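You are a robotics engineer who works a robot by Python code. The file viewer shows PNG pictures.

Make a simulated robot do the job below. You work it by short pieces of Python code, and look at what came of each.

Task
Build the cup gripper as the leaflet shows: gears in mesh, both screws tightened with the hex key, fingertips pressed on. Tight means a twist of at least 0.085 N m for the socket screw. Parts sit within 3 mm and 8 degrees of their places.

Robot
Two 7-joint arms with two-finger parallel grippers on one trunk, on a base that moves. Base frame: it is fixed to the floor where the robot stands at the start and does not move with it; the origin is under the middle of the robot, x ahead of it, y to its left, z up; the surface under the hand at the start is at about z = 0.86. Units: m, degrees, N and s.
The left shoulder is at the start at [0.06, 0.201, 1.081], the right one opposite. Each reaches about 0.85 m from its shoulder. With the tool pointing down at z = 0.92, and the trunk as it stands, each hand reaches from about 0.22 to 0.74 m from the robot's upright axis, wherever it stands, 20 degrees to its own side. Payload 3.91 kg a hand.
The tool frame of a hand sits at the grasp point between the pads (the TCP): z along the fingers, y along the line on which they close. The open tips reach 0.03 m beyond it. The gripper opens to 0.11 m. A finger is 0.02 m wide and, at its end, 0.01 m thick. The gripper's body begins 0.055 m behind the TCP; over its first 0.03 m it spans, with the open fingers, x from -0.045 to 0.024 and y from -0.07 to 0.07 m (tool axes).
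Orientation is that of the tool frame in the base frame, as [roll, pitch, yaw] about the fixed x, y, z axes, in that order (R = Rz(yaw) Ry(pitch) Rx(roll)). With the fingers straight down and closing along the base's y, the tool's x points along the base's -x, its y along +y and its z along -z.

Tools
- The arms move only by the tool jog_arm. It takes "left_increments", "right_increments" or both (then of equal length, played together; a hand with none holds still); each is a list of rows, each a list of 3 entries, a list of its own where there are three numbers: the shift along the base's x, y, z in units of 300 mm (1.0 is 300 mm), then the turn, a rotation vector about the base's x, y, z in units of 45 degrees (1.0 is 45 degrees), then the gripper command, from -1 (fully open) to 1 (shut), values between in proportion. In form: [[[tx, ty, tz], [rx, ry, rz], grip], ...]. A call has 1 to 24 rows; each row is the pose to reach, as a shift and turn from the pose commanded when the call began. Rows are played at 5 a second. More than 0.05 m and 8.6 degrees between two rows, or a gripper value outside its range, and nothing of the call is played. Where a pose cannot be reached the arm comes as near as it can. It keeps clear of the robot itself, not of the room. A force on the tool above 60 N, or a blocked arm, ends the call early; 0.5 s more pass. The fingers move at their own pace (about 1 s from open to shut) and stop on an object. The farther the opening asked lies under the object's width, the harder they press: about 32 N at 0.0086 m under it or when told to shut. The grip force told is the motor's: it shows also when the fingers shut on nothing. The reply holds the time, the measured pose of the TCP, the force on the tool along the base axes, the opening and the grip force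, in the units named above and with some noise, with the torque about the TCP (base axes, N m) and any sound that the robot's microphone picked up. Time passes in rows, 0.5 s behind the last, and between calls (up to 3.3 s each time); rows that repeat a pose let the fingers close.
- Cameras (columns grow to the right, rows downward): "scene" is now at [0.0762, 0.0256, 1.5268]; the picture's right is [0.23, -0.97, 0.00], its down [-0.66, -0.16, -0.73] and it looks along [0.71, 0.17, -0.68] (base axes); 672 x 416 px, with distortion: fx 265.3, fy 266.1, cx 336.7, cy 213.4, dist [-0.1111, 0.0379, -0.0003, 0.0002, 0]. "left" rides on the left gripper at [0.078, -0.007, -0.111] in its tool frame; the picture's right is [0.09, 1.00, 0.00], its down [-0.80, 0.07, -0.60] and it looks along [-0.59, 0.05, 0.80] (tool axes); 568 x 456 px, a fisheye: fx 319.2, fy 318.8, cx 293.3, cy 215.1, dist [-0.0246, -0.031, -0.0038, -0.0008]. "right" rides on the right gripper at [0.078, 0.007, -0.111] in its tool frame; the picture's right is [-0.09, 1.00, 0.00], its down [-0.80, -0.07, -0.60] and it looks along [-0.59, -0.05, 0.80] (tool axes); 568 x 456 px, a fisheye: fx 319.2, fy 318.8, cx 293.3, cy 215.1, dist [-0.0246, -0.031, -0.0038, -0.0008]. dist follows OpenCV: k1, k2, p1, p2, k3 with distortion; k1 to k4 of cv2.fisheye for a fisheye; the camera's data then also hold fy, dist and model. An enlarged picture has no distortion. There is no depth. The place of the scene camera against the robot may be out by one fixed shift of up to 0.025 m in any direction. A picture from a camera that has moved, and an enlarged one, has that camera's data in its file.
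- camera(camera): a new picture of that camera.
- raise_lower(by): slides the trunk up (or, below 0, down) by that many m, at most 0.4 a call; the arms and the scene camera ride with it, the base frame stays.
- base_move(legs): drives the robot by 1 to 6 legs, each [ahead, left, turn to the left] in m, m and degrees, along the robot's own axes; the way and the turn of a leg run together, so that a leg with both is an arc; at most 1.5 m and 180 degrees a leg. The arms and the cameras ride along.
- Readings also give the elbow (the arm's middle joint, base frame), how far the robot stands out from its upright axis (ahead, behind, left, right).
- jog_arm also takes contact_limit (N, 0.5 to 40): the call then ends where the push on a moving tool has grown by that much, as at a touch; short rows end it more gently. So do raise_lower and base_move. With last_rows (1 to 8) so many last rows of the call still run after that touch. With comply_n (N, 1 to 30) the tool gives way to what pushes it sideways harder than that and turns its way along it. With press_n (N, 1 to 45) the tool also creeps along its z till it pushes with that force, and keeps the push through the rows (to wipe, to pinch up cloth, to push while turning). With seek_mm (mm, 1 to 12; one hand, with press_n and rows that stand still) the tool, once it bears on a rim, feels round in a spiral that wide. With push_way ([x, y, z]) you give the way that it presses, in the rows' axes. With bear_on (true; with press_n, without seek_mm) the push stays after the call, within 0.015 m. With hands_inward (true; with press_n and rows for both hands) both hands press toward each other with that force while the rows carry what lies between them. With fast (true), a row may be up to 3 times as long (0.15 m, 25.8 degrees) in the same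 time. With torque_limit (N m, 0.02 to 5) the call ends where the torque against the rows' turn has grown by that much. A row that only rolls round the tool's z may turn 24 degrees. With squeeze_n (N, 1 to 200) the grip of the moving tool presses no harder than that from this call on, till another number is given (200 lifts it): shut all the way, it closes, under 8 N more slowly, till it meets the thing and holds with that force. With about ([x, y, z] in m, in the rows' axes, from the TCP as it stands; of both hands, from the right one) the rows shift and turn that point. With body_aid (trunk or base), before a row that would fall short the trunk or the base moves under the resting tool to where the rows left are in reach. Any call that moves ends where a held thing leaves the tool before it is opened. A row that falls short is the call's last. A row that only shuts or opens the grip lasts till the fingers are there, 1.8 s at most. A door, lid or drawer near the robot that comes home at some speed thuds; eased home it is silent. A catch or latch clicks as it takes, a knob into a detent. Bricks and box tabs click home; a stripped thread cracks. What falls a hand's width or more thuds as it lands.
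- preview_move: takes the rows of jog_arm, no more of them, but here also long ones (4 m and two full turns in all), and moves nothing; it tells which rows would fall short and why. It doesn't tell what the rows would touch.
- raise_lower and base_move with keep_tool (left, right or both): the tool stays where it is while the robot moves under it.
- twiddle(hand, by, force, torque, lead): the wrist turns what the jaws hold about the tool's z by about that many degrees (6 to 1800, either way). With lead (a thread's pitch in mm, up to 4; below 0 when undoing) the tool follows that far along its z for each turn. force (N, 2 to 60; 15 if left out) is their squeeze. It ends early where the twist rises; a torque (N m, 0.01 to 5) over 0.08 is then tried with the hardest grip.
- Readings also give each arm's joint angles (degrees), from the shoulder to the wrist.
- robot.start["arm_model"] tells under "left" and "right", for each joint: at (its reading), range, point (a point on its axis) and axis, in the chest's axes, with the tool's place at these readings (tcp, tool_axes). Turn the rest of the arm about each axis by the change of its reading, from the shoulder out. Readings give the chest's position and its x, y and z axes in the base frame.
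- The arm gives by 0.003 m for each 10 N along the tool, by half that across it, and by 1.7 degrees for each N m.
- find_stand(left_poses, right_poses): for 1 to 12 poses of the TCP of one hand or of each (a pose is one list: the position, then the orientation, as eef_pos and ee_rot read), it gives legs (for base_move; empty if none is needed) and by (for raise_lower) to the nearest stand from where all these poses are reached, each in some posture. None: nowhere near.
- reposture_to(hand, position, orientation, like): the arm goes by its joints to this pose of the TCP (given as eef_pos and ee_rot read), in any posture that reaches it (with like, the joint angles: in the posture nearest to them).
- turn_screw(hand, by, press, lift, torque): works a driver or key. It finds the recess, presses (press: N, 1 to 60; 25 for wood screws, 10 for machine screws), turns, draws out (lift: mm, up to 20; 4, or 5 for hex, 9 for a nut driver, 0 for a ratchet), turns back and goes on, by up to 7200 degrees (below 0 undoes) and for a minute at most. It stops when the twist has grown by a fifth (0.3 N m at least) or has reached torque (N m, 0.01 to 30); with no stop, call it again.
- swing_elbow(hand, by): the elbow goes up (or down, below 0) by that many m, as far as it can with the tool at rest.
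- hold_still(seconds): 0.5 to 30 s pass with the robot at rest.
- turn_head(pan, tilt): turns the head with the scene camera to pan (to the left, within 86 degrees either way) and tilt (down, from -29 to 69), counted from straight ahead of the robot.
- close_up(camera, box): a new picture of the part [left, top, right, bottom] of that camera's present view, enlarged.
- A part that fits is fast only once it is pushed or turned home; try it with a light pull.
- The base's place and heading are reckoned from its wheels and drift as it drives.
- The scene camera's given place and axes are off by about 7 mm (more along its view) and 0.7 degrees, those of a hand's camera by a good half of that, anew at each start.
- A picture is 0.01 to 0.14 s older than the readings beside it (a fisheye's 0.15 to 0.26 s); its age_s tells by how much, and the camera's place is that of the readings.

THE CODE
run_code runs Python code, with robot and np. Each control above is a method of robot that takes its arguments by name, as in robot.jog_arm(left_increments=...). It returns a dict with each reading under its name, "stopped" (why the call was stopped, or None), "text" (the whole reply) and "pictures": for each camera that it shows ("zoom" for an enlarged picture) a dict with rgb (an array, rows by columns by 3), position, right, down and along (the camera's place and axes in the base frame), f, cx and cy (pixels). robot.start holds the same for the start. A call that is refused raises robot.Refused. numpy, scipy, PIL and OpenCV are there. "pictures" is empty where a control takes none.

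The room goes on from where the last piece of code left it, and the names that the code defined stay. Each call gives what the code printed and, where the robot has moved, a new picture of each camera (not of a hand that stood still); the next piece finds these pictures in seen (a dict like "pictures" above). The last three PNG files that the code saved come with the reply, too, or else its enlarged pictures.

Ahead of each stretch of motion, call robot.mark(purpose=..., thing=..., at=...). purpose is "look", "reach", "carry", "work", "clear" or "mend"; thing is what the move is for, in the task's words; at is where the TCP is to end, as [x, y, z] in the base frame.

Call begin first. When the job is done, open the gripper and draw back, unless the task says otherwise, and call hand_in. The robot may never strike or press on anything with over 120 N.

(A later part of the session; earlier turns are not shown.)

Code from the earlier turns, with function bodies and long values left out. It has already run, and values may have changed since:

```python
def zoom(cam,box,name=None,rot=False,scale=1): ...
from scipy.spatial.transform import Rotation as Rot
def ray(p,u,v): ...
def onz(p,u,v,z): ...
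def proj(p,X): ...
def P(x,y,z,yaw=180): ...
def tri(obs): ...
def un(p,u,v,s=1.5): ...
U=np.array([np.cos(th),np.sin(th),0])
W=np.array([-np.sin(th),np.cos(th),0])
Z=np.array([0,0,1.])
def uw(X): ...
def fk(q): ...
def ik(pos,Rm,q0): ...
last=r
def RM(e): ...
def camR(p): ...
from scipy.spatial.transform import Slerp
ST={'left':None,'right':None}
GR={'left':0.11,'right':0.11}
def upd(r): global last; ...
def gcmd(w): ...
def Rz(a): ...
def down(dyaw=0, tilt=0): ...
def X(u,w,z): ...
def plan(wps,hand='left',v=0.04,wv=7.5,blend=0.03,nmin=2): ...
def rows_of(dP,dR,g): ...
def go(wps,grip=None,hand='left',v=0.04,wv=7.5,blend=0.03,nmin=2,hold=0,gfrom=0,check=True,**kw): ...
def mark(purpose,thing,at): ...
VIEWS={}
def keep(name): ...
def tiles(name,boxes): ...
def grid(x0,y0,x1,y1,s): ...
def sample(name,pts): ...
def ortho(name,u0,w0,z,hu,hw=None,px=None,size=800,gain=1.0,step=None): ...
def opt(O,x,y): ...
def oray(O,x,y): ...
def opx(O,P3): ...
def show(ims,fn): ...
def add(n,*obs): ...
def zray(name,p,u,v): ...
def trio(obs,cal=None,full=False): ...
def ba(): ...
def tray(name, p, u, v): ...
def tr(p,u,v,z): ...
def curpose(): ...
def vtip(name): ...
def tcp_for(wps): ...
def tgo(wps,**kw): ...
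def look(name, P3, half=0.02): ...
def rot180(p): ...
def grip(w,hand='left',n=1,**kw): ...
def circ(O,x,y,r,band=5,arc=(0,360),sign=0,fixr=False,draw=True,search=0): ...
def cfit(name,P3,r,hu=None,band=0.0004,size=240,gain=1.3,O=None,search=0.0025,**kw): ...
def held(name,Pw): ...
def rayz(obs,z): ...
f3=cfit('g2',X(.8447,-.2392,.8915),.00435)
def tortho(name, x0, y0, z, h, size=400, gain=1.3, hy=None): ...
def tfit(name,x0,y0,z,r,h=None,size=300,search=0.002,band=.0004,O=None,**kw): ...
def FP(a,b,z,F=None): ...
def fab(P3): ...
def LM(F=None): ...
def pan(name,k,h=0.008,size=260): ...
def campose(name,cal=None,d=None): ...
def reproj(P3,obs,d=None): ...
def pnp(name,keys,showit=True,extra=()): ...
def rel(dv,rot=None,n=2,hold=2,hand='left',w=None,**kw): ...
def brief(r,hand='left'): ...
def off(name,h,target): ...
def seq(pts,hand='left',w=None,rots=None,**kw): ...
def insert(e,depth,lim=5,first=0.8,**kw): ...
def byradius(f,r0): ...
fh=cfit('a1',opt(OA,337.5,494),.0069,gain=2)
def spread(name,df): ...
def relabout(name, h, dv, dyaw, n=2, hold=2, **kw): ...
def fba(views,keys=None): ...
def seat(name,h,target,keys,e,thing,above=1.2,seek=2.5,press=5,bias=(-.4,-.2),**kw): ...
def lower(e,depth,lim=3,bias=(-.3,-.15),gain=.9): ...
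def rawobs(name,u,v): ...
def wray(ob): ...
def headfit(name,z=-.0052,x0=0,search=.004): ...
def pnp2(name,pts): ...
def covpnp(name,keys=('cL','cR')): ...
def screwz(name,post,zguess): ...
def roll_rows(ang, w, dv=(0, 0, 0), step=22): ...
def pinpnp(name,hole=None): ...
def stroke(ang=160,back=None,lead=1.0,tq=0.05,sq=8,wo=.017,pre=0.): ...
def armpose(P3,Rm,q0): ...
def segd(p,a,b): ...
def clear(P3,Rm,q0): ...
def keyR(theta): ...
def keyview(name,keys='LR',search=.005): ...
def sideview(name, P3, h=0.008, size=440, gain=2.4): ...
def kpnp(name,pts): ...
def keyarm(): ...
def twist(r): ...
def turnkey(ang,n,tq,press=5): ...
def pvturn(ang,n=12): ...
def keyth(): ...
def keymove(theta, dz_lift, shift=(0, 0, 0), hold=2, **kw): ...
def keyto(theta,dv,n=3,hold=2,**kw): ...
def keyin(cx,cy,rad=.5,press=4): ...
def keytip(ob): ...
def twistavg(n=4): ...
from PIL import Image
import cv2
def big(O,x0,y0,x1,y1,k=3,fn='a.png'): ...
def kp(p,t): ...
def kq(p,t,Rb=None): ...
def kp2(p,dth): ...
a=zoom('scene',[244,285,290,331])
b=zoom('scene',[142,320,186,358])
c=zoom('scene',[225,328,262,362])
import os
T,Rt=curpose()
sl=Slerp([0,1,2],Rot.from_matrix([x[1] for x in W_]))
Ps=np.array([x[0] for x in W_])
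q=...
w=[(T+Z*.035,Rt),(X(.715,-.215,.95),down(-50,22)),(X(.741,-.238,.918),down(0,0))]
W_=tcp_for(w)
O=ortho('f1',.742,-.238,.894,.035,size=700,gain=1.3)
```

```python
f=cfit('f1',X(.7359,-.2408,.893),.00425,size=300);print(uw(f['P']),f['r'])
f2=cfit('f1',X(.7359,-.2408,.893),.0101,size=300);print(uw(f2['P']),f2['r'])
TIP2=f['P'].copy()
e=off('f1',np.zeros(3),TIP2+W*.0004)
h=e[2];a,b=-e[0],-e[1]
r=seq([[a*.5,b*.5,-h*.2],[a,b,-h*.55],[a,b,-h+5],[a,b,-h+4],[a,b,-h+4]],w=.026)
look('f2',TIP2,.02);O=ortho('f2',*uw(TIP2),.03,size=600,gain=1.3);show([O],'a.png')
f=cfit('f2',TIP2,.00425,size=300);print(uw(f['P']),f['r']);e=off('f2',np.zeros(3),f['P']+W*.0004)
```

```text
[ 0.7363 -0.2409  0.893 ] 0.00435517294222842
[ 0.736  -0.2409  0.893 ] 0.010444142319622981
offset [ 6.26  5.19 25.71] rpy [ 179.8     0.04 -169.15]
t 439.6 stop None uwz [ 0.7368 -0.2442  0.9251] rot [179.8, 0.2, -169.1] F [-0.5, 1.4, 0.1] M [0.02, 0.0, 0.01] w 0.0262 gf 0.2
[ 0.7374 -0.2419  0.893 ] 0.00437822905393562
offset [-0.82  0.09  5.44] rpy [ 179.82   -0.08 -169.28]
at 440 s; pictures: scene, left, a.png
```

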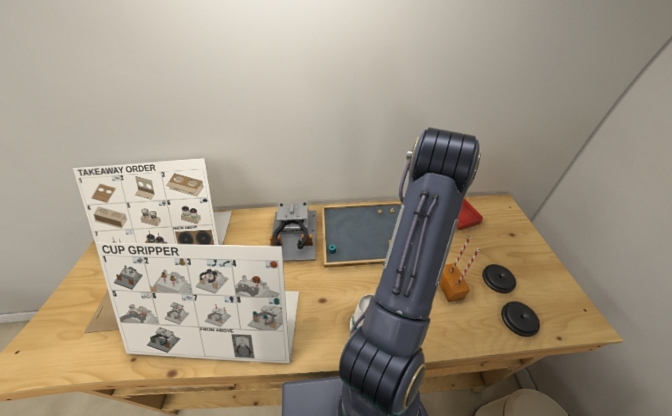

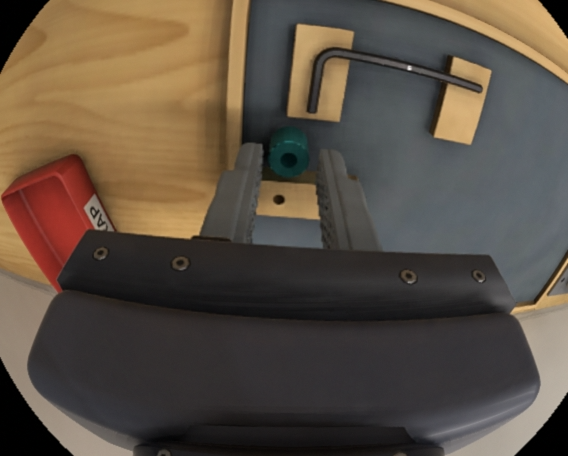

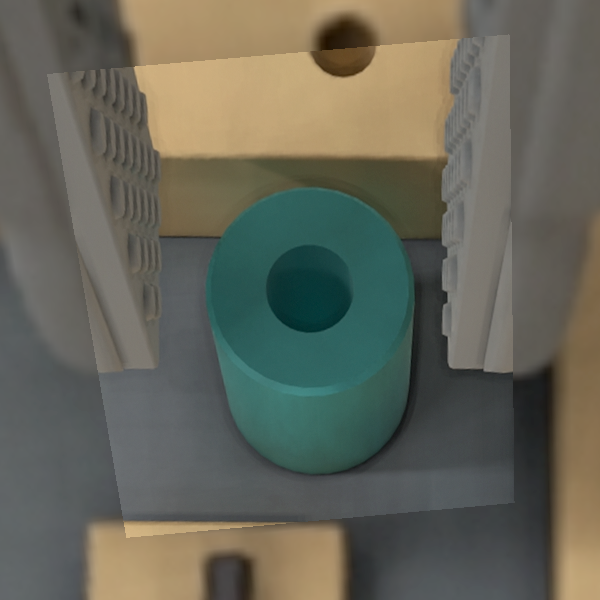

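```python
r=seq([[0,.2,-3],[0,.3,-8],[0,.3,-13],[0,.3,-16.5]],contact_limit=3)
if not r['stopped']:
    r=grip(0.0,squeeze_n=200)
    look('f3',TIP2,.02);O=tortho('f3',0,0,-.012,.022,size=600);show([O],'a.png');print(uw(curpose()[0]))
```

```text
t 440.8 stop None uwz [ 0.7352 -0.2441  0.9077] rot [179.8, 0.2, -169.2] F [0.6, -0.5, -0.6] M [-0.01, 0.02, 0.01] w 0.0262 gf 0.0
t 441.5 stop None uwz [ 0.7352 -0.2439  0.9075] rot [179.7, 0.1, -169.1] F [-0.5, 0.4, -0.3] M [0.02, -0.01, -0.02] w 0.0198 gf 31.7
[ 0.7352 -0.2397  0.8804]
at 442 s; pictures: scene, left, a.png
```

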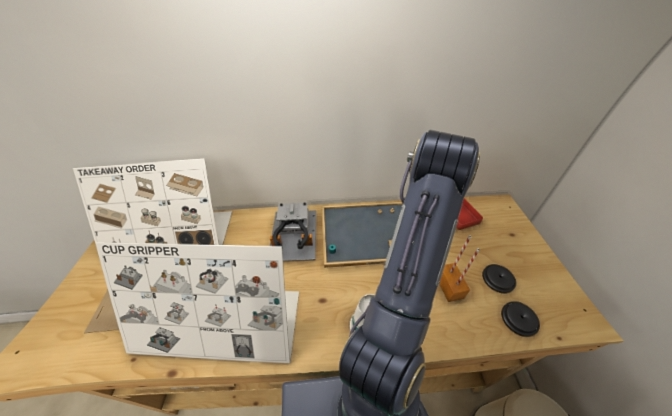

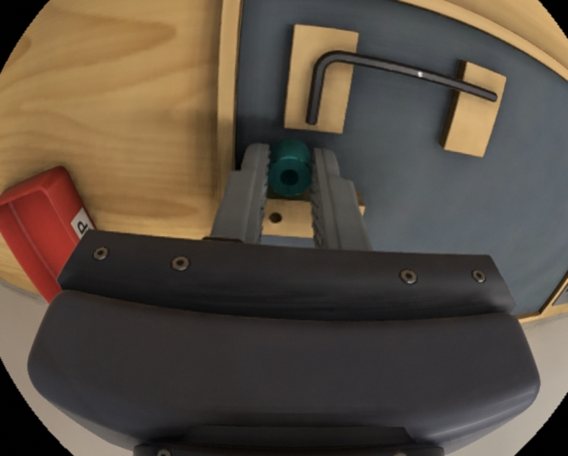

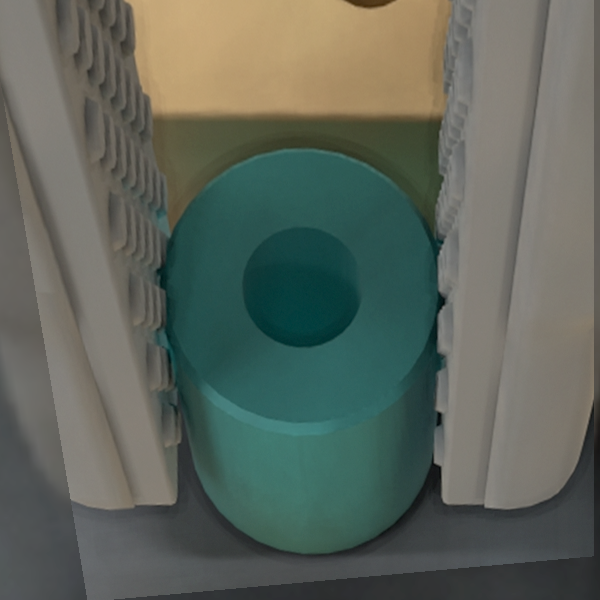

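```python
T,Rt=curpose();PEG={'L':FP(-.110,.031,.94),'R':FP(-.110,-.031,.94)};print({k:uw(v) for k,v in PEG.items()})
w=[(T+Z*.05,Rt),(X(.725,-.12,.995),down(0,0)),(X(.708,.14,1.0),down(0,0)),(PEG['L']+U*.009+Z*.026,down(0,0))]
W_=tcp_for(w);mark('carry','fingertip',W_[-1][0]-U*.009-Z*.02)
q=np.array(last['left_joint angles'])
for P_,R_ in W_: q=clear(P_,R_,q)
r=tgo(w,v=.04,hold=2)
look('f4',[PEG['L'],PEG['R']],.02)
show([ortho('f4',*uw(PEG[k]),.018,size=500,gain=2.2) for k in 'LR'],'a.png')
```

```text
{'L': array([0.6958, 0.2102, 0.94  ]), 'R': array([0.6938, 0.1483, 0.94  ])}
[ 43.  26. -19.  80.  -2.  58.  30.] 0.0 elbow [ 0.505 -0.114  1.328] wrist [ 0.735 -0.245  1.162] {'straw1': np.float64(0.174), 'straw2': np.float64(0.214), 'straw1m': np.float64(0.175), 'leaf': np.float64(0.249), 'cup': np.float64(0.176)}
[ 50.  10. -23.  90.  -2.  61.  17.] 0.0 elbow [ 0.461 -0.045  1.375] wrist [ 0.724 -0.124  1.227] {'straw1': np.float64(0.22), 'straw2': np.float64(0.252), 'straw1m': np.float64(0.221), 'leaf': np.float64(0.244), 'cup': np.float64(0.177)}
[ 82.  10. -35.  91.  16.  63. -32.] 0.0 elbow [ 0.471 -0.014  1.371] wrist [0.707 0.136 1.232] {'straw1': np.float64(0.35), 'straw2': np.float64(0.331), 'straw1m': np.float64(0.373), 'leaf': np.float64(0.188), 'cup': np.float64(0.177)}
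[ 95.  19. -34.  87.  25.  62. -47.] 0.0 elbow [0.513 0.005 1.342] wrist [0.704 0.206 1.198] {'straw1': np.float64(0.343), 'straw2': np.float64(0.326), 'straw1m': np.float64(0.368), 'leaf': np.float64(0.174), 'cup': np.float64(0.177)}
t 445.2 stop None uwz [0.7051 0.207  0.9951] rot [-180.0, 0.5, -169.2] F [0.8, 0.3, 0.2] M [-0.01, 0.01, -0.01] w 0.0198 gf 31.7
   tip [0.7059 0.2096 0.9675] err mm [ 1.0604 -0.5955  1.5452] rpy [-179.88    0.38 -169.4 ]
at 445 s; pictures: scene, left, a.png
```

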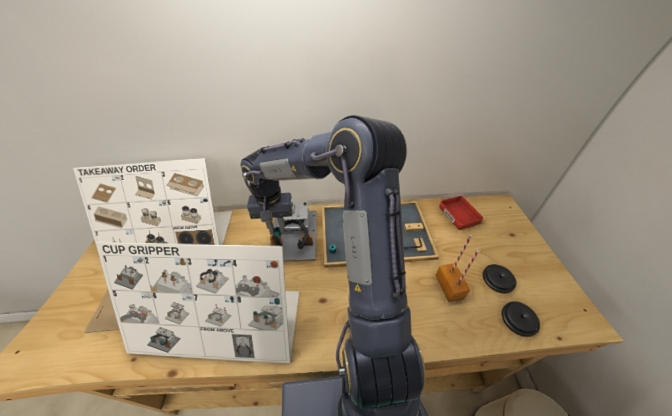

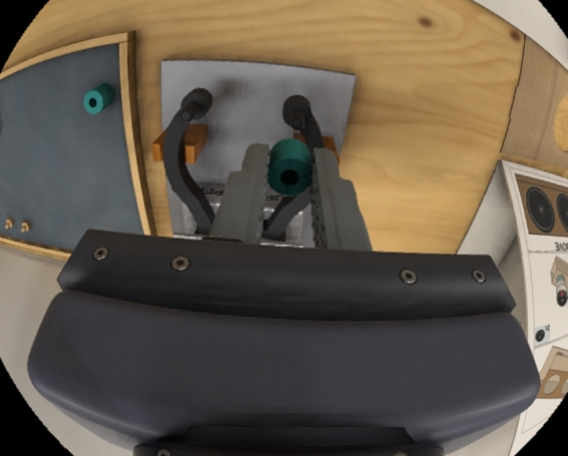

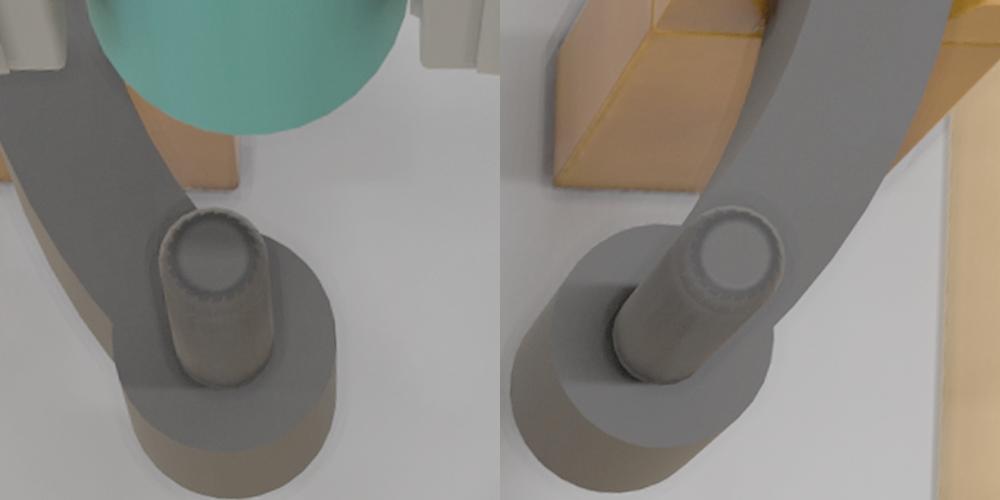

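```python
def pegfit(name,k):
    ft=cfit(name,PEG[k],.0028,size=300,gain=2.2,search=.004,hu=.012)
    return ft
OL=ortho('f4',*uw(PEG['L']),.018,size=500,gain=2.2);OR_=ortho('f4',*uw(PEG['R']),.018,size=500,gain=2.2)
for O_,top,base in((OL,(213,254),(224,337)),(OR_,(235,255),(163,336))):
    x,y,rr=circ(O_,*top,37,5,search=6);xb,yb,rb=circ(O_,*base,111,6,search=8)
    B=rayz(oray(O_,xb,yb),.923);ot=oray(O_,x,y)
    zs=np.linspace(.93,.95,201);d=[np.linalg.norm((rayz(ot,z)-B)[:2]) for z in zs]
    print((x,y,rr),(xb,yb,rb),uw(B),'top z',zs[np.argmin(d)],min(d))
def held(name):
    look(name,vtip(name)[0],.02) if name in VIEWS else None
    f=tfit(name,-.0005,0,-.013,.0043,h=.013,size=400);g=tfit(name,-.0005,0,-.013,.0102,O=f['O'])
    print('bore',f['P']*1000,f['r']*1000,'outer',g['P']*1000,g['r']*1000);return f
fh=held('f4');f3=held('f3');show([fh['O'],f3['O']],'a.png')
```

```text
(np.float64(209.49036436069912), np.float64(251.24354322903758), np.float64(39.92293251408176)) (np.float64(223.71627433584823), np.float64(339.5831413779871), np.float64(112.13032619705356)) [0.6951 0.213  0.923 ] top z 0.9415 4.765670730370523e-05
(np.float64(235.42572722191318), np.float64(254.74910103718273), np.float64(34.75567930938443)) (np.float64(161.51145428665754), np.float64(335.3969664090803), np.float64(111.85069916914206)) [0.6932 0.1496 0.923 ] top z 0.9408 0.0001220845328693691
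bore [ -0.3512  -0.22   -13.    ] 4.3716081840872905 outer [ -0.4848  -0.2192 -13.    ] 9.979523985784617
Traceback (most recent call last):
  File "code159", line 14, in <module>
    fh=held('f4');f3=held('f3');show([fh['O'],f3['O']],'a.png')
                     ~~~~^^^^^^
  File "code159", line 11, in held
    look(name,vtip(name)[0],.02) if name in VIEWS else None
    ~~~~^^^^^^^^^^^^^^^^^^^^^^^^
  File "code23", line 22, in look
    return VIEWS[name]['tiles'][-1]
           ~~~~~~~~~~~~~~~~~~~~^^^^
IndexError: list index out of range
at 445 s; pictures: 1060_zoom.png
```

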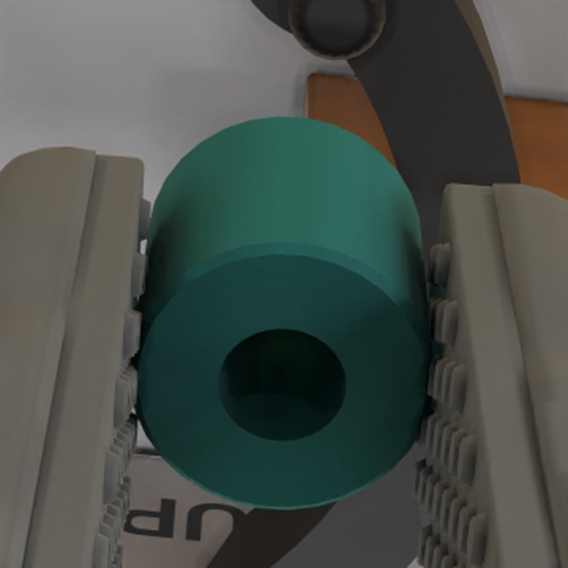

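```python
PEG={'L':X(.6951,.2130,.941),'R':X(.6932,.1496,.941)}
ht=np.array([-.0004,-.0002,.006])
e=off('f4',ht,PEG['L']);a,b,h=-e[0],-e[1],e[2]-2.5
r=seq([[a*.35,b*.35,-h*.2],[a*.85,b*.85,-h*.6],[a,b,-h*.9],[a,b,-h],[a,b,-h]])
def bossfit(name,k):
    look(name,PEG[k]-Z*.012,.02)
    O_=ortho(name,*uw(PEG[k]-Z*.018),.018,size=500,gain=2.2);return O_
O_=bossfit('f5','L');show([O_],'a.png');e=off('f5',ht,PEG['L'])
```

```text
offset [11.2  -3.59 20.55] rpy [-179.88    0.38 -169.4 ]
t 446.4 stop None uwz [0.6939 0.2101 0.976 ] rot [-180.0, 0.5, -169.3] F [-0.8, 0.7, 0.1] M [0.05, 0.0, -0.02] w 0.0198 gf 32.1
offset [0.94 0.24 2.89] rpy [-179.92    0.34 -169.48]
at 446 s; pictures: scene, left, a.png
```

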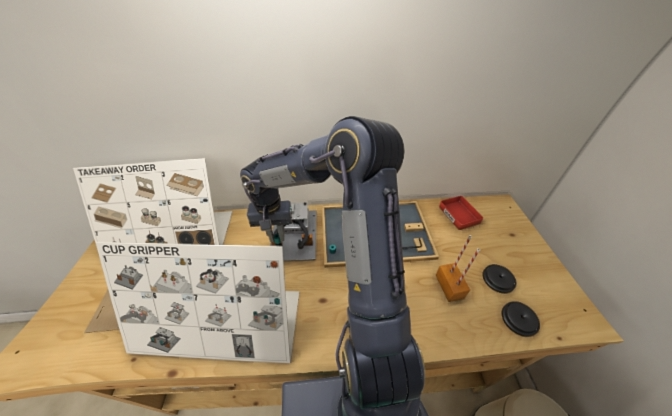

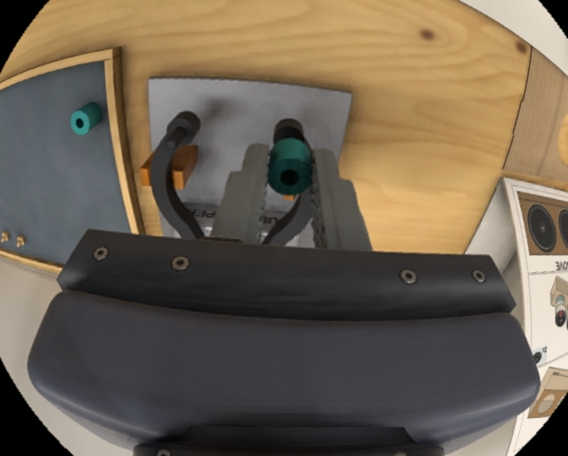

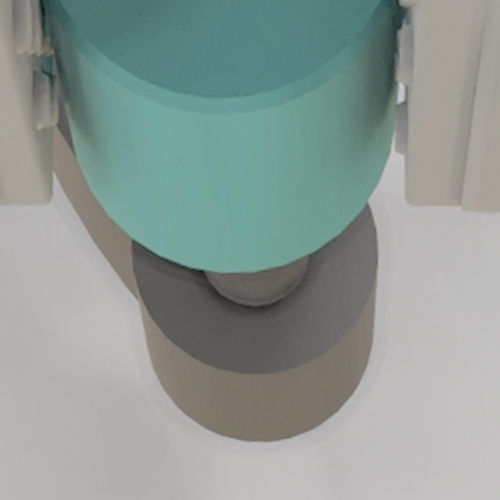

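```python
mark('work','fingertip',ST['left'][0]-Z*.021)
a,b=-.9,-.55
r=seq([[a,b,-1],[a,b,-2.5],[a,b,-4.5],[a,b,-7],[a,b,-10],[a,b,-14],[a,b,-18],[a,b,-21]],contact_limit=5)
O_=bossfit('f6','L');show([O_],'a.png');e=off('f6',ht,PEG['L'])
```

```text
t 448.6 stop stopped in row 8 (left hand): the force on the tool changed by as much as was asked; the commanded pose now lies on the row's line, as far along as the tool got uwz [0.6942 0.2097 0.9612] rot [-180.0, 0.5, -169.2] F [0.4, -0.1, 1.7] M [0.06, 0.0, 0.03] w 0.0198 gf 32.2
  >> stopped in row 8 (left hand): the force on the tool changed by as much as was asked; the commanded pose now lies on the row's line, as far along as the tool got
offset [ -1.43   0.14 -11.21] rpy [-179.99    0.33 -169.34]
at 449 s; pictures: scene, left, a.png
```

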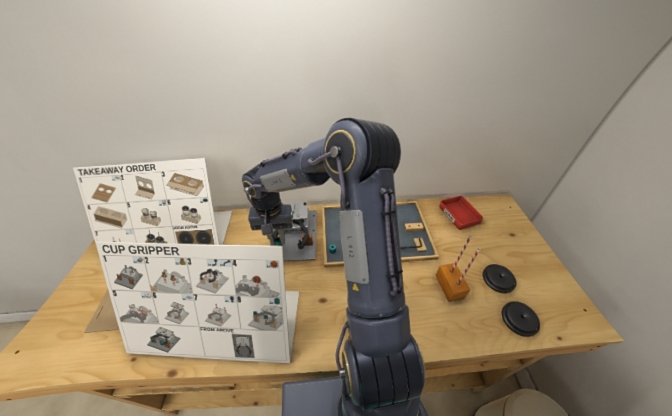

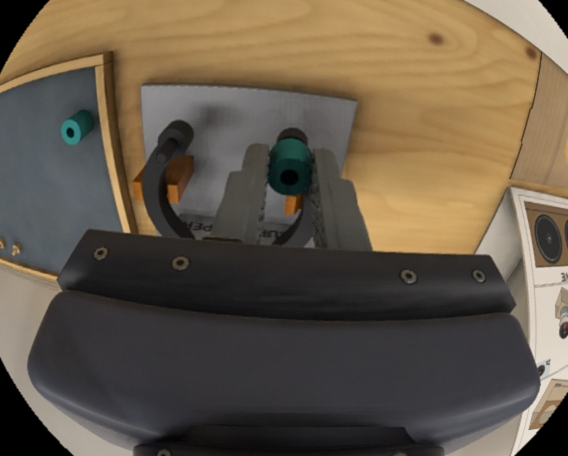

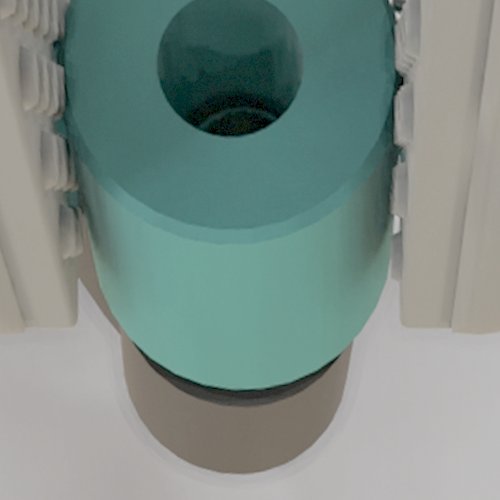

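```python
r=seq([[0,0,0]]*7,press_n=20,push_way=[0,0,-1])
O_=bossfit('f7','L');show([O_],'a.png');e=off('f7',ht,PEG['L']);fh=held('f7')
```

```text
t 450.3 stop None uwz [0.6925 0.2105 0.9573] rot [180.0, 0.9, -169.2] F [1.8, -2.5, 17.4] M [0.07, -0.08, -0.01] w 0.0198 gf 32.3
offset [ -0.31  -0.92 -16.21] rpy [ 179.9     0.89 -169.32]
bore [ -0.3583  -0.2323 -13.    ] 4.366654760299826 outer [ -0.0049  -0.1816 -13.    ] 10.419138840746607
at 450 s; pictures: scene, left, a.png
```

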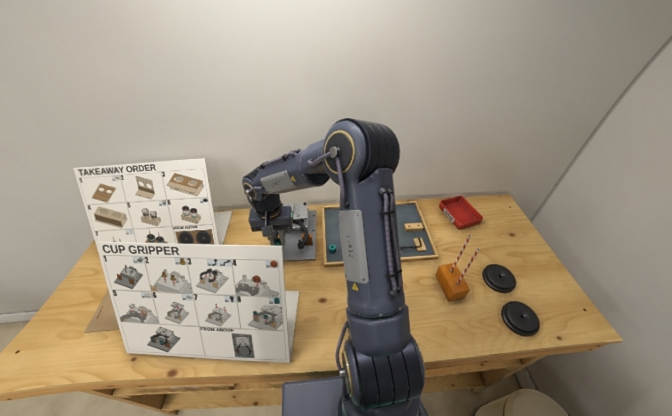

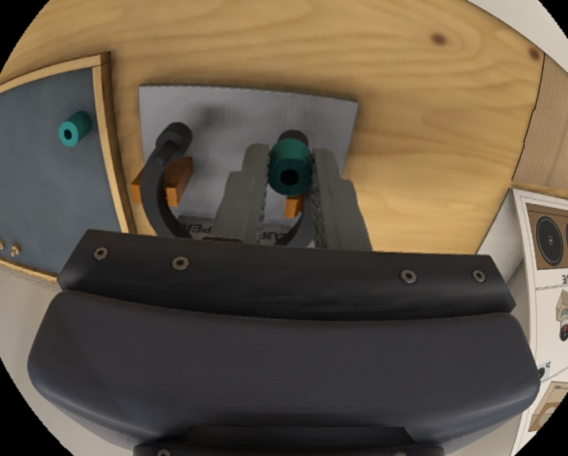

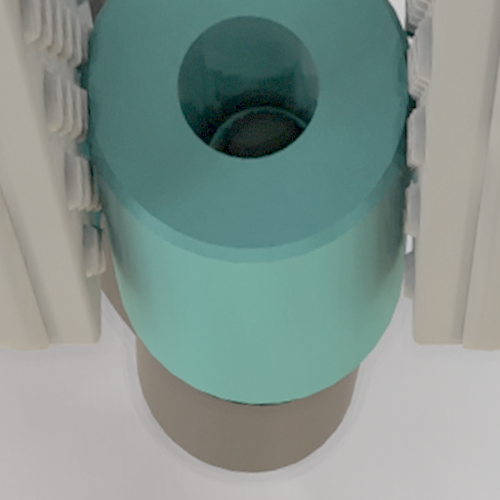

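```python
r=seq([[0,0,0]]*7,press_n=30,push_way=[0,0,-1])
O_=bossfit('f8','L');e=off('f8',ht,PEG['L']);fh=held('f8')
show([tortho(n,0.001,0,0,.016,size=420,gain=2.2,hy=.013) for n in ('f6','f7','f8')],'a.png')
z=zoom('scene',[262,225,292,255],'b.png')
```

```text
t 452.1 stop None uwz [0.6925 0.2113 0.9491] rot [179.6, 1.1, -169.2] F [1.6, -2.1, 23.7] M [0.21, 0.02, 0.02] w 0.0202 gf 31.5
  >> heard: snap
offset [ -0.76   0.03 -25.08] rpy [ 179.52    0.94 -169.17]
bore [ -2.9063  -0.138  -13.    ] 3.9630312278035342 outer [ -2.4436  -0.2057 -13.    ] 10.307486334039199
at 452 s; pictures: scene, left, a.png, b.png
```

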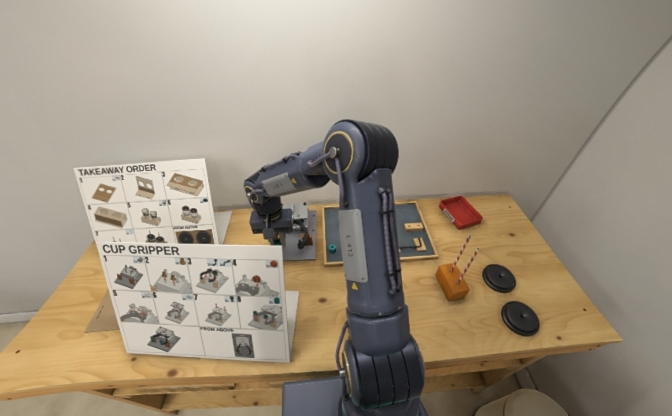

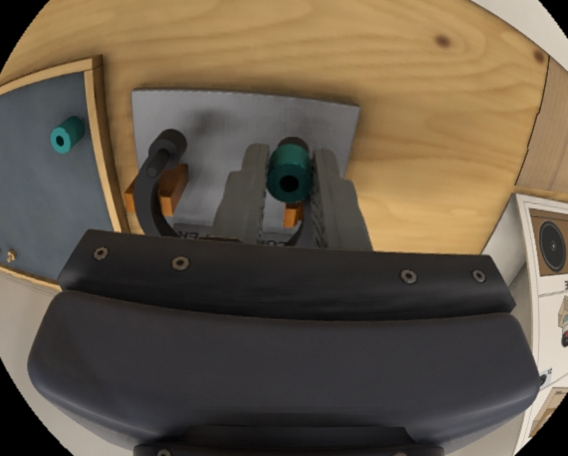

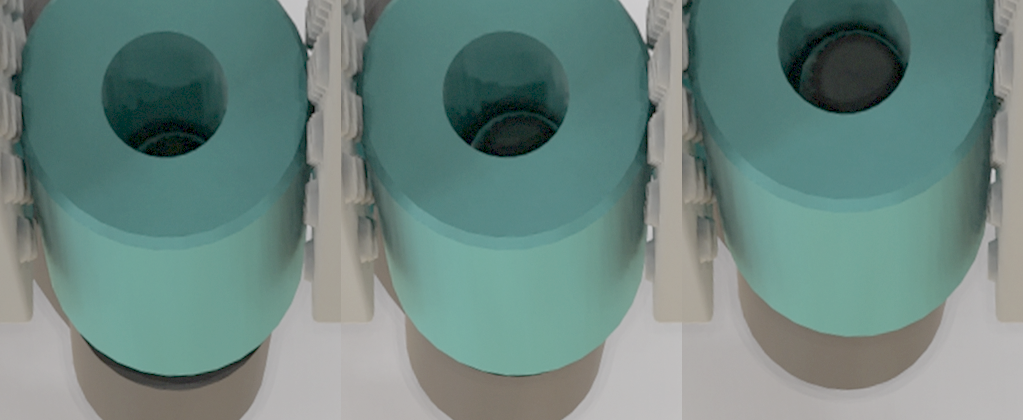

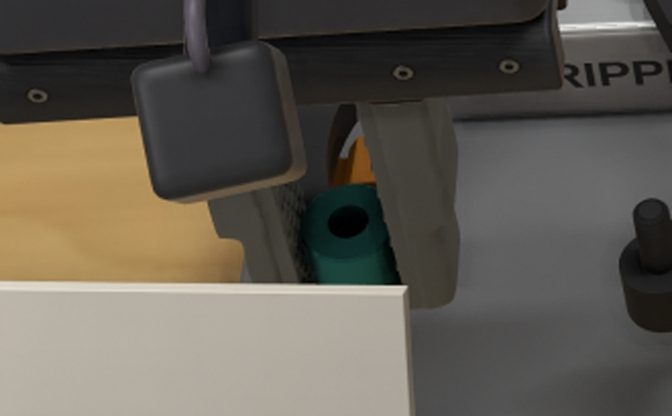

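```python
mark('clear','fingertip',ST['left'][0]+Z*.05)
r=seq([[0,0,2],[0,0,4]])
```

```text
t 452.7 stop None uwz [0.6925 0.2115 0.9492] rot [179.6, 1.0, -169.2] F [3.2, -1.2, 15.5] M [0.21, -0.02, 0.03] w 0.02 gf 32.2
at 453 s; pictures: scene
```

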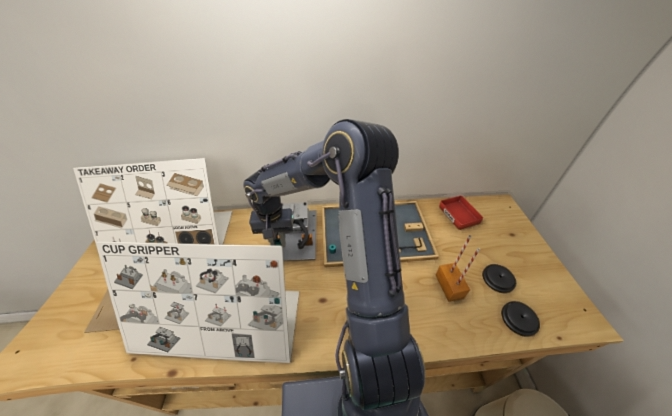

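```python
TIP1=X(.696,.053,.8935)
look('f9',TIP1,.03);O=ortho('f9',.696,.053,.8935,.03,size=600,gain=1.4);O2=ortho('f9',.696,.053,.8745,.03,size=600,gain=1.4);show([O,O2],'a.png')
f=cfit('f9',TIP1,.00435,size=300,search=.005);print(uw(f['P']),f['r'])
for n in ('f4','f5'):
    g=cfit(n,TIP1,.00435,size=300,search=.005);print(n,uw(g['P']),g['r'])
z=zoom('scene',[315,232,350,268],'b.png')
```

```text
[0.6959 0.0522 0.8935] 0.004290909385365873
f4 [0.6955 0.0523 0.8935] 0.0038136431876168763
f5 [0.6955 0.0524 0.8935] 0.0036860951029370416
at 453 s; pictures: a.png, b.png
```

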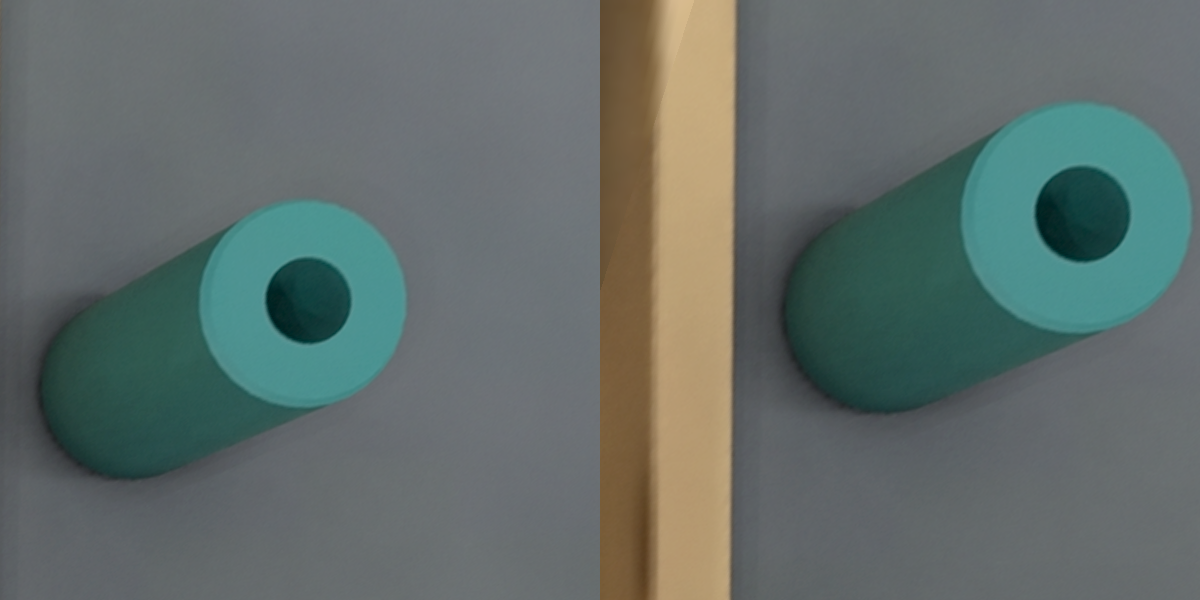

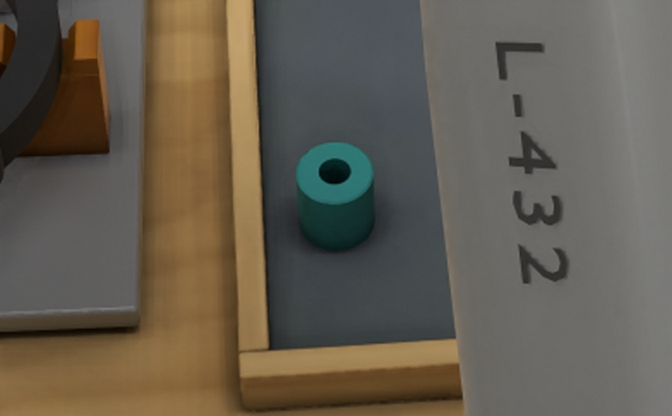

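```python
c=[]
for k,v in VIEWS.items():
    try:
        o,Rc=campose(k);q=uw(o);cc=(X(.70,.075,.88)-o)@Rc;ang=np.degrees(np.arccos(cc[2]/np.linalg.norm(cc)))
        if ang<42 and q[2]<1.25: c.append((round(q[1],3),k,q.round(3).tolist(),round(ang)))
    except Exception as ex: pass
c.sort();print(c[:12],c[-5:])
sel=[c[0],c[len(c)//6],c[len(c)//3],c[-1]]
ims=[]
for _,k,q,_a in sel:
    O=ortho(k,.70,.07,.88,.035,size=350,gain=1.2);cv2.putText(O['im'],f'{k} {q}',(3,14),0,.42,(255,0,0),1);ims.append(O)
show(ims,'a.png')
```

```text
[(np.float64(-0.219), 'k4', [0.695, -0.219, 1.141], 40), (np.float64(-0.03), 'a2', [0.682, -0.03, 1.018], 33), (np.float64(0.036), 'a1', [0.673, 0.036, 1.095], 28), (np.float64(0.203), 'f3', [0.633, 0.203, 1.107], 38), (np.float64(0.203), 'f4', [0.633, 0.203, 1.107], 38), (np.float64(0.205), 'f7', [0.62, 0.205, 1.069], 39), (np.float64(0.205), 'f8', [0.619, 0.205, 1.06], 40), (np.float64(0.205), 'f9', [0.62, 0.205, 1.061], 39), (np.float64(0.207), 'f5', [0.623, 0.207, 1.089], 38), (np.float64(0.207), 'f6', [0.62, 0.207, 1.075], 38), (np.float64(0.29), 's6', [0.866, 0.29, 1.076], 29)] [(np.float64(0.205), 'f8', [0.619, 0.205, 1.06], 40), (np.float64(0.205), 'f9', [0.62, 0.205, 1.061], 39), (np.float64(0.207), 'f5', [0.623, 0.207, 1.089], 38), (np.float64(0.207), 'f6', [0.62, 0.207, 1.075], 38), (np.float64(0.29), 's6', [0.866, 0.29, 1.076], 29)]
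at 453 s; pictures: a.png
```

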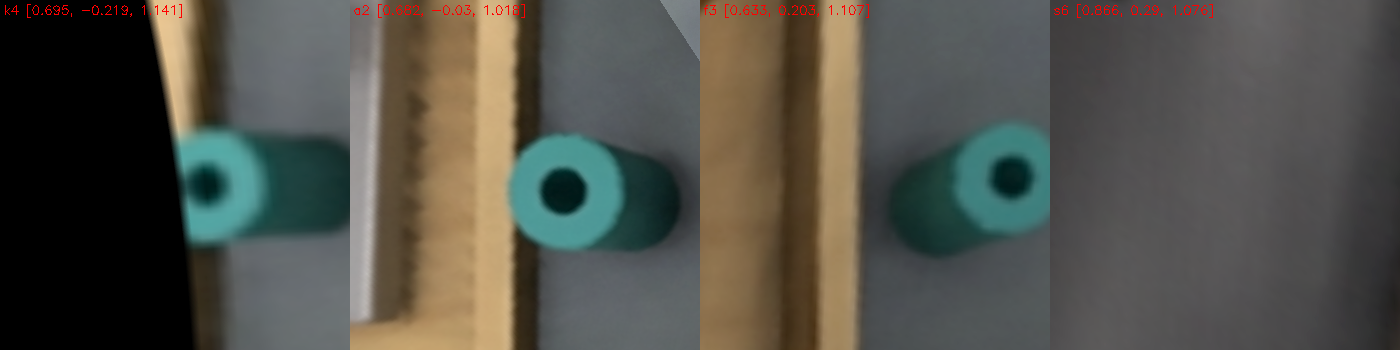

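```python
r=seq([[0,0,2.5],[0,0,5],[0,0,5]],w=np.array([0,0,.028]))
print(GR)
look('f10',PEG['L'],.02);show([tortho('f10',0.001,0,0,.022,size=560,gain=2.0)],'a.png')
```

```text
t 453.8 stop None uwz [0.6925 0.2096 0.9482] rot [-179.8, 0.3, -169.3] F [-0.4, -1.0, 4.2] M [0.04, -0.04, 0.01] w 0.0277 gf 0.1
{'left': 0.028, 'right': 0.11}
at 454 s; pictures: scene, left, a.png
```

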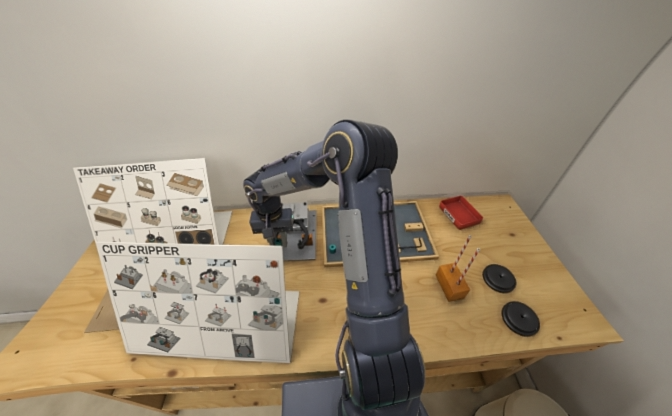

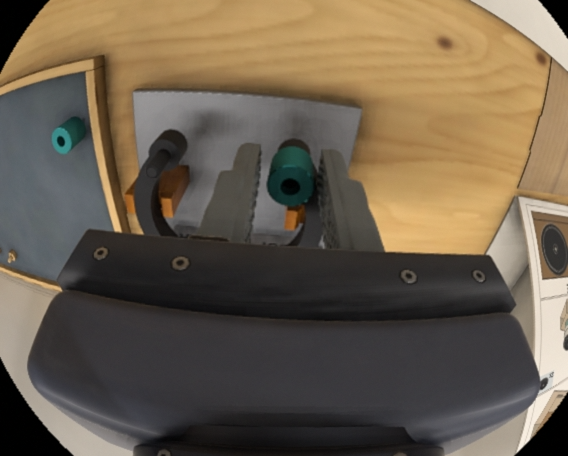

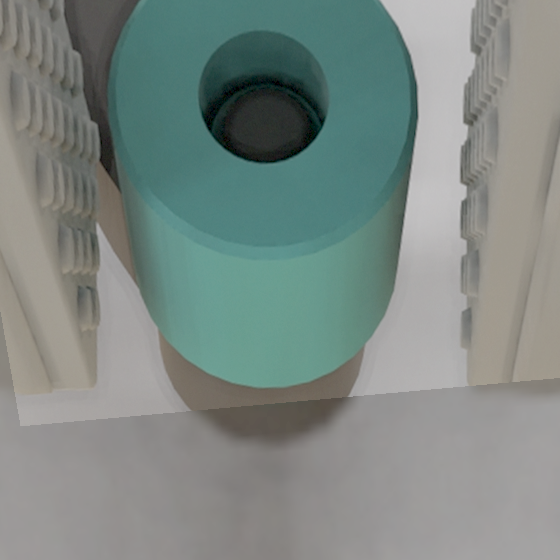

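```python
T,Rt=curpose();TIP1=X(.6957,.0523,.8935)
w=[(T+Z*.036-W*.001,Rt),(X(.696,.16,.975),down(0,0)),(X(.696,.075,.955),down(0,0)),(TIP1+Z*.022,down(0,0)),(TIP1+Z*.007,down(0,0))]
W_=tcp_for(w);mark('reach','fingertip',W_[-1][0]-Z*.018)
r=tgo(w,v=.022,blend=.012,hold=2)
look('g1',TIP1,.03);O=ortho('g1',*uw(TIP1),.03,size=600,gain=1.3);show([O],'a.png')
f=cfit('g1',TIP1,.00435,size=300,search=.004);print(uw(f['P']),f['r']);e=off('g1',np.zeros(3),f['P'])
z=zoom('scene',[262,225,312,262],'b.png')
```

```text
t 457.1 stop None uwz [0.6968 0.0489 0.9258] rot [-179.8, 0.2, -169.3] F [0.2, 0.5, 0.6] M [0.05, 0.0, 0.02] w 0.028 gf 0.1
   tip [0.6965 0.0529 0.8995] err mm [ 0.8283  0.5664 -1.0467] rpy [-179.92    0.17 -169.3 ]
[0.697  0.0514 0.8935] 0.004385739310560692
offset [-0.44  1.48  5.95] rpy [-179.92    0.17 -169.3 ]
at 457 s; pictures: scene, left, a.png, b.png
```

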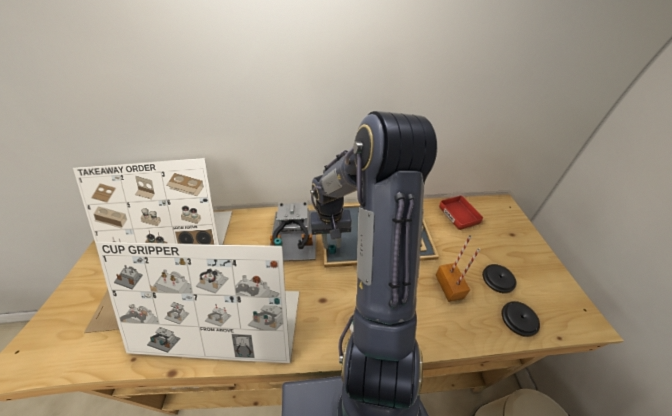

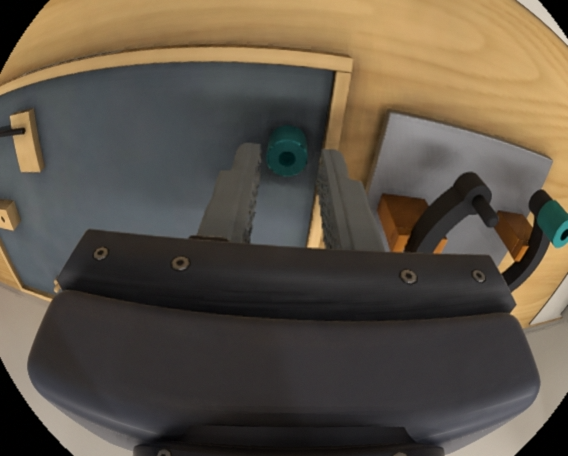

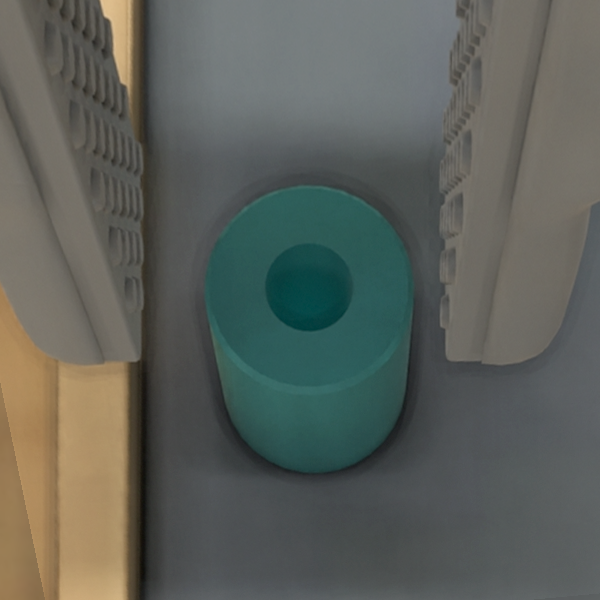

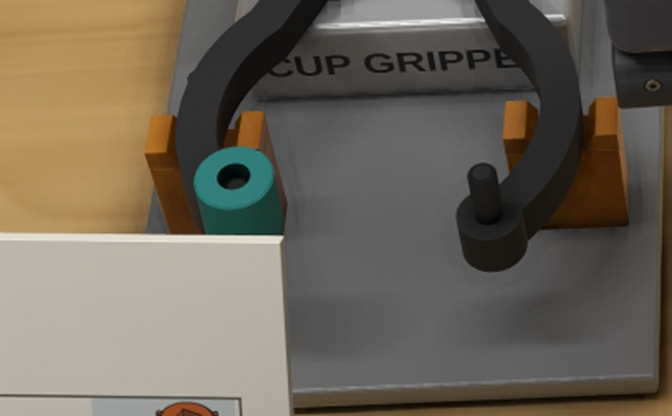

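```python
r=seq([[.3,-1.2,-3],[.4,-1.5,-8],[.4,-1.5,-13],[.4,-1.5,-17]],contact_limit=3)
r=grip(0.0,squeeze_n=200)
look('g2',TIP1,.02);print(uw(curpose()[0]));fh=held('g2');show([tortho('g2',0,0,-.012,.022,size=500)],'a.png')
z=zoom('left',[440,165,568,275]);Image.fromarray((255*(z['rgb']/255.)**(1/1.6)).astype(np.uint8)).save('b.png')
```

```text
t 458.2 stop None uwz [0.6958 0.0472 0.9067] rot [-179.8, 0.2, -169.3] F [0.8, -0.3, -0.2] M [0.0, 0.0, 0.03] w 0.028 gf 0.1
t 459.0 stop None uwz [0.696  0.0477 0.9069] rot [-179.9, 0.1, -169.3] F [0.6, -0.5, 1.2] M [0.06, -0.01, 0.03] w 0.0198 gf 32.2
[0.6964 0.0494 0.8817]
bore [  0.4577  -0.0608 -13.    ] 4.363986800321817 outer [  0.3241  -0.1369 -13.    ] 9.999225895776718
at 459 s; pictures: scene, left, a.png, b.png
```

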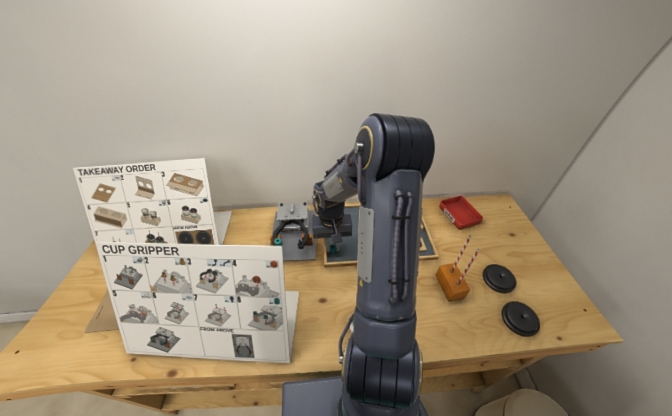

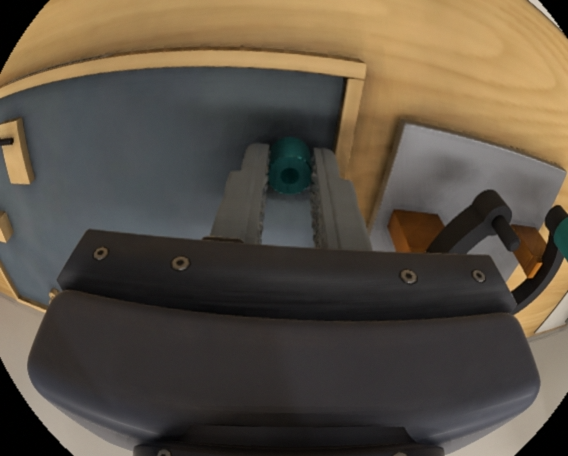

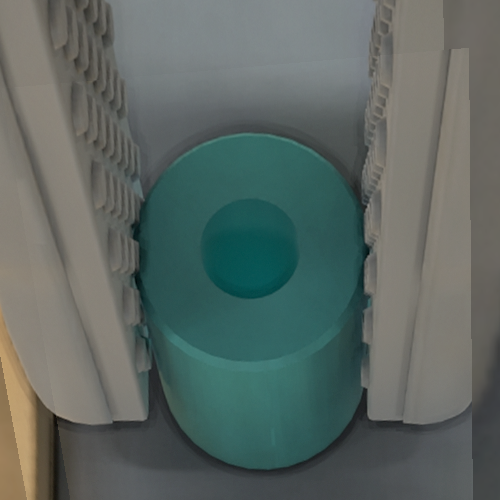

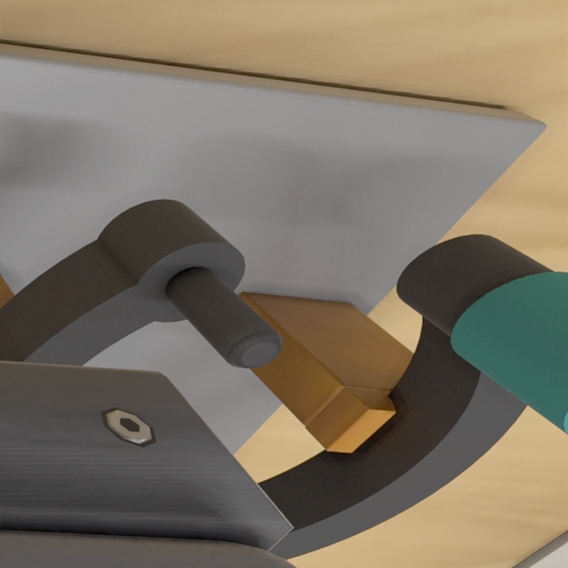

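```python
T,Rt=curpose();ht=np.array([-.0001,-.0001,.007])
goal=PEG['R']+Z*(.007+.0045)
w=[(T+Z*.05,Rt),(X(.695,.085,.968),down(0,0)),(goal+Z*.014-W*.008,down(0,0)),(goal,down(0,0))]
W_=tcp_for(w);mark('carry','fingertip',W_[-1][0]-Z*.022)
r=tgo(w,v=.018,blend=.012,hold=2)
O_=bossfit('g3','R');show([O_],'a.png');e=off('g3',ht,PEG['R'])
```

```text
t 461.9 stop None uwz [0.693  0.1488 0.9797] rot [-179.9, 0.2, -169.3] F [-0.3, 0.0, -0.5] M [-0.01, -0.03, 0.0] w 0.0197 gf 31.5
   tip [0.6928 0.1514 0.9532] err mm [-0.3976  1.7814  0.6878] rpy [-179.92   -0.02 -169.31]
offset [-0.3   1.67  5.19] rpy [-179.92   -0.02 -169.31]
at 462 s; pictures: scene, left, a.png
```

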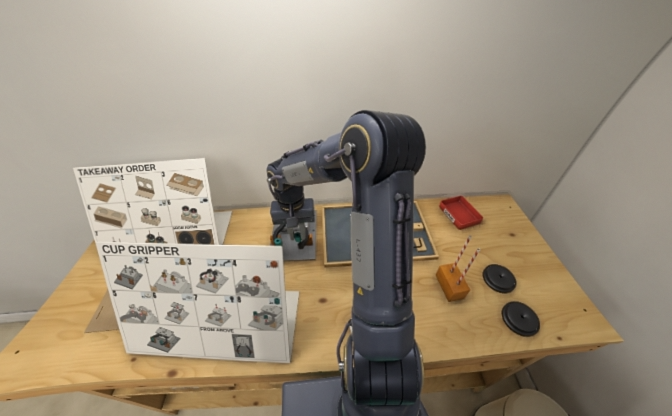

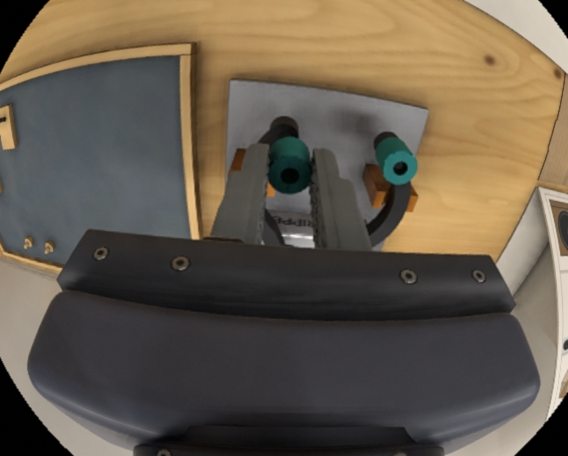

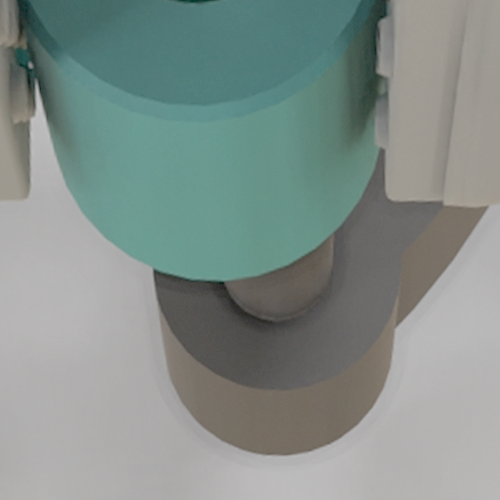

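```python
x,y,rr=circ(O_,277,266,123,5,arc=(185,355));B=opt(O_,x,y);print(x,y,rr,uw(B));PEG['R']=B+Z*.018
e=off('g3',ht,PEG['R']);a,b=-e[0],-e[1]
mark('work','fingertip',ST['left'][0]+X(a,b,-23)/1000)
r=seq([[a*.7,b*.7,-1],[a,b,-2.2],[a,b,-3.5],[a,b,-5],[a,b,-7],[a,b,-10],[a,b,-14],[a,b,-18],[a,b,-22]],contact_limit=5)
O_=bossfit('g4','R');show([O_],'a.png');e=off('g4',ht,PEG['R'])
```

```text
276.7483730737275 265.80063573359206 123.92851294228656 [0.692  0.1476 0.923 ]
offset [0.87 3.63 5.19] rpy [-179.92   -0.02 -169.31]
t 464.5 stop stopped in row 9 (left hand): the force on the tool changed by as much as was asked; the commanded pose now lies on the row's line, as far along as the tool got uwz [0.6934 0.1463 0.9628] rot [-179.8, 0.2, -169.3] F [-0.2, -0.3, 1.8] M [-0.1, 0.03, -0.02] w 0.0197 gf 32.0
  >> stopped in row 9 (left hand): the force on the tool changed by as much as was asked; the commanded pose now lies on the row's line, as far along as the tool got
offset [  1.29   0.51 -12.56] rpy [-179.91    0.09 -169.32]
at 464 s; pictures: scene, left, a.png
```

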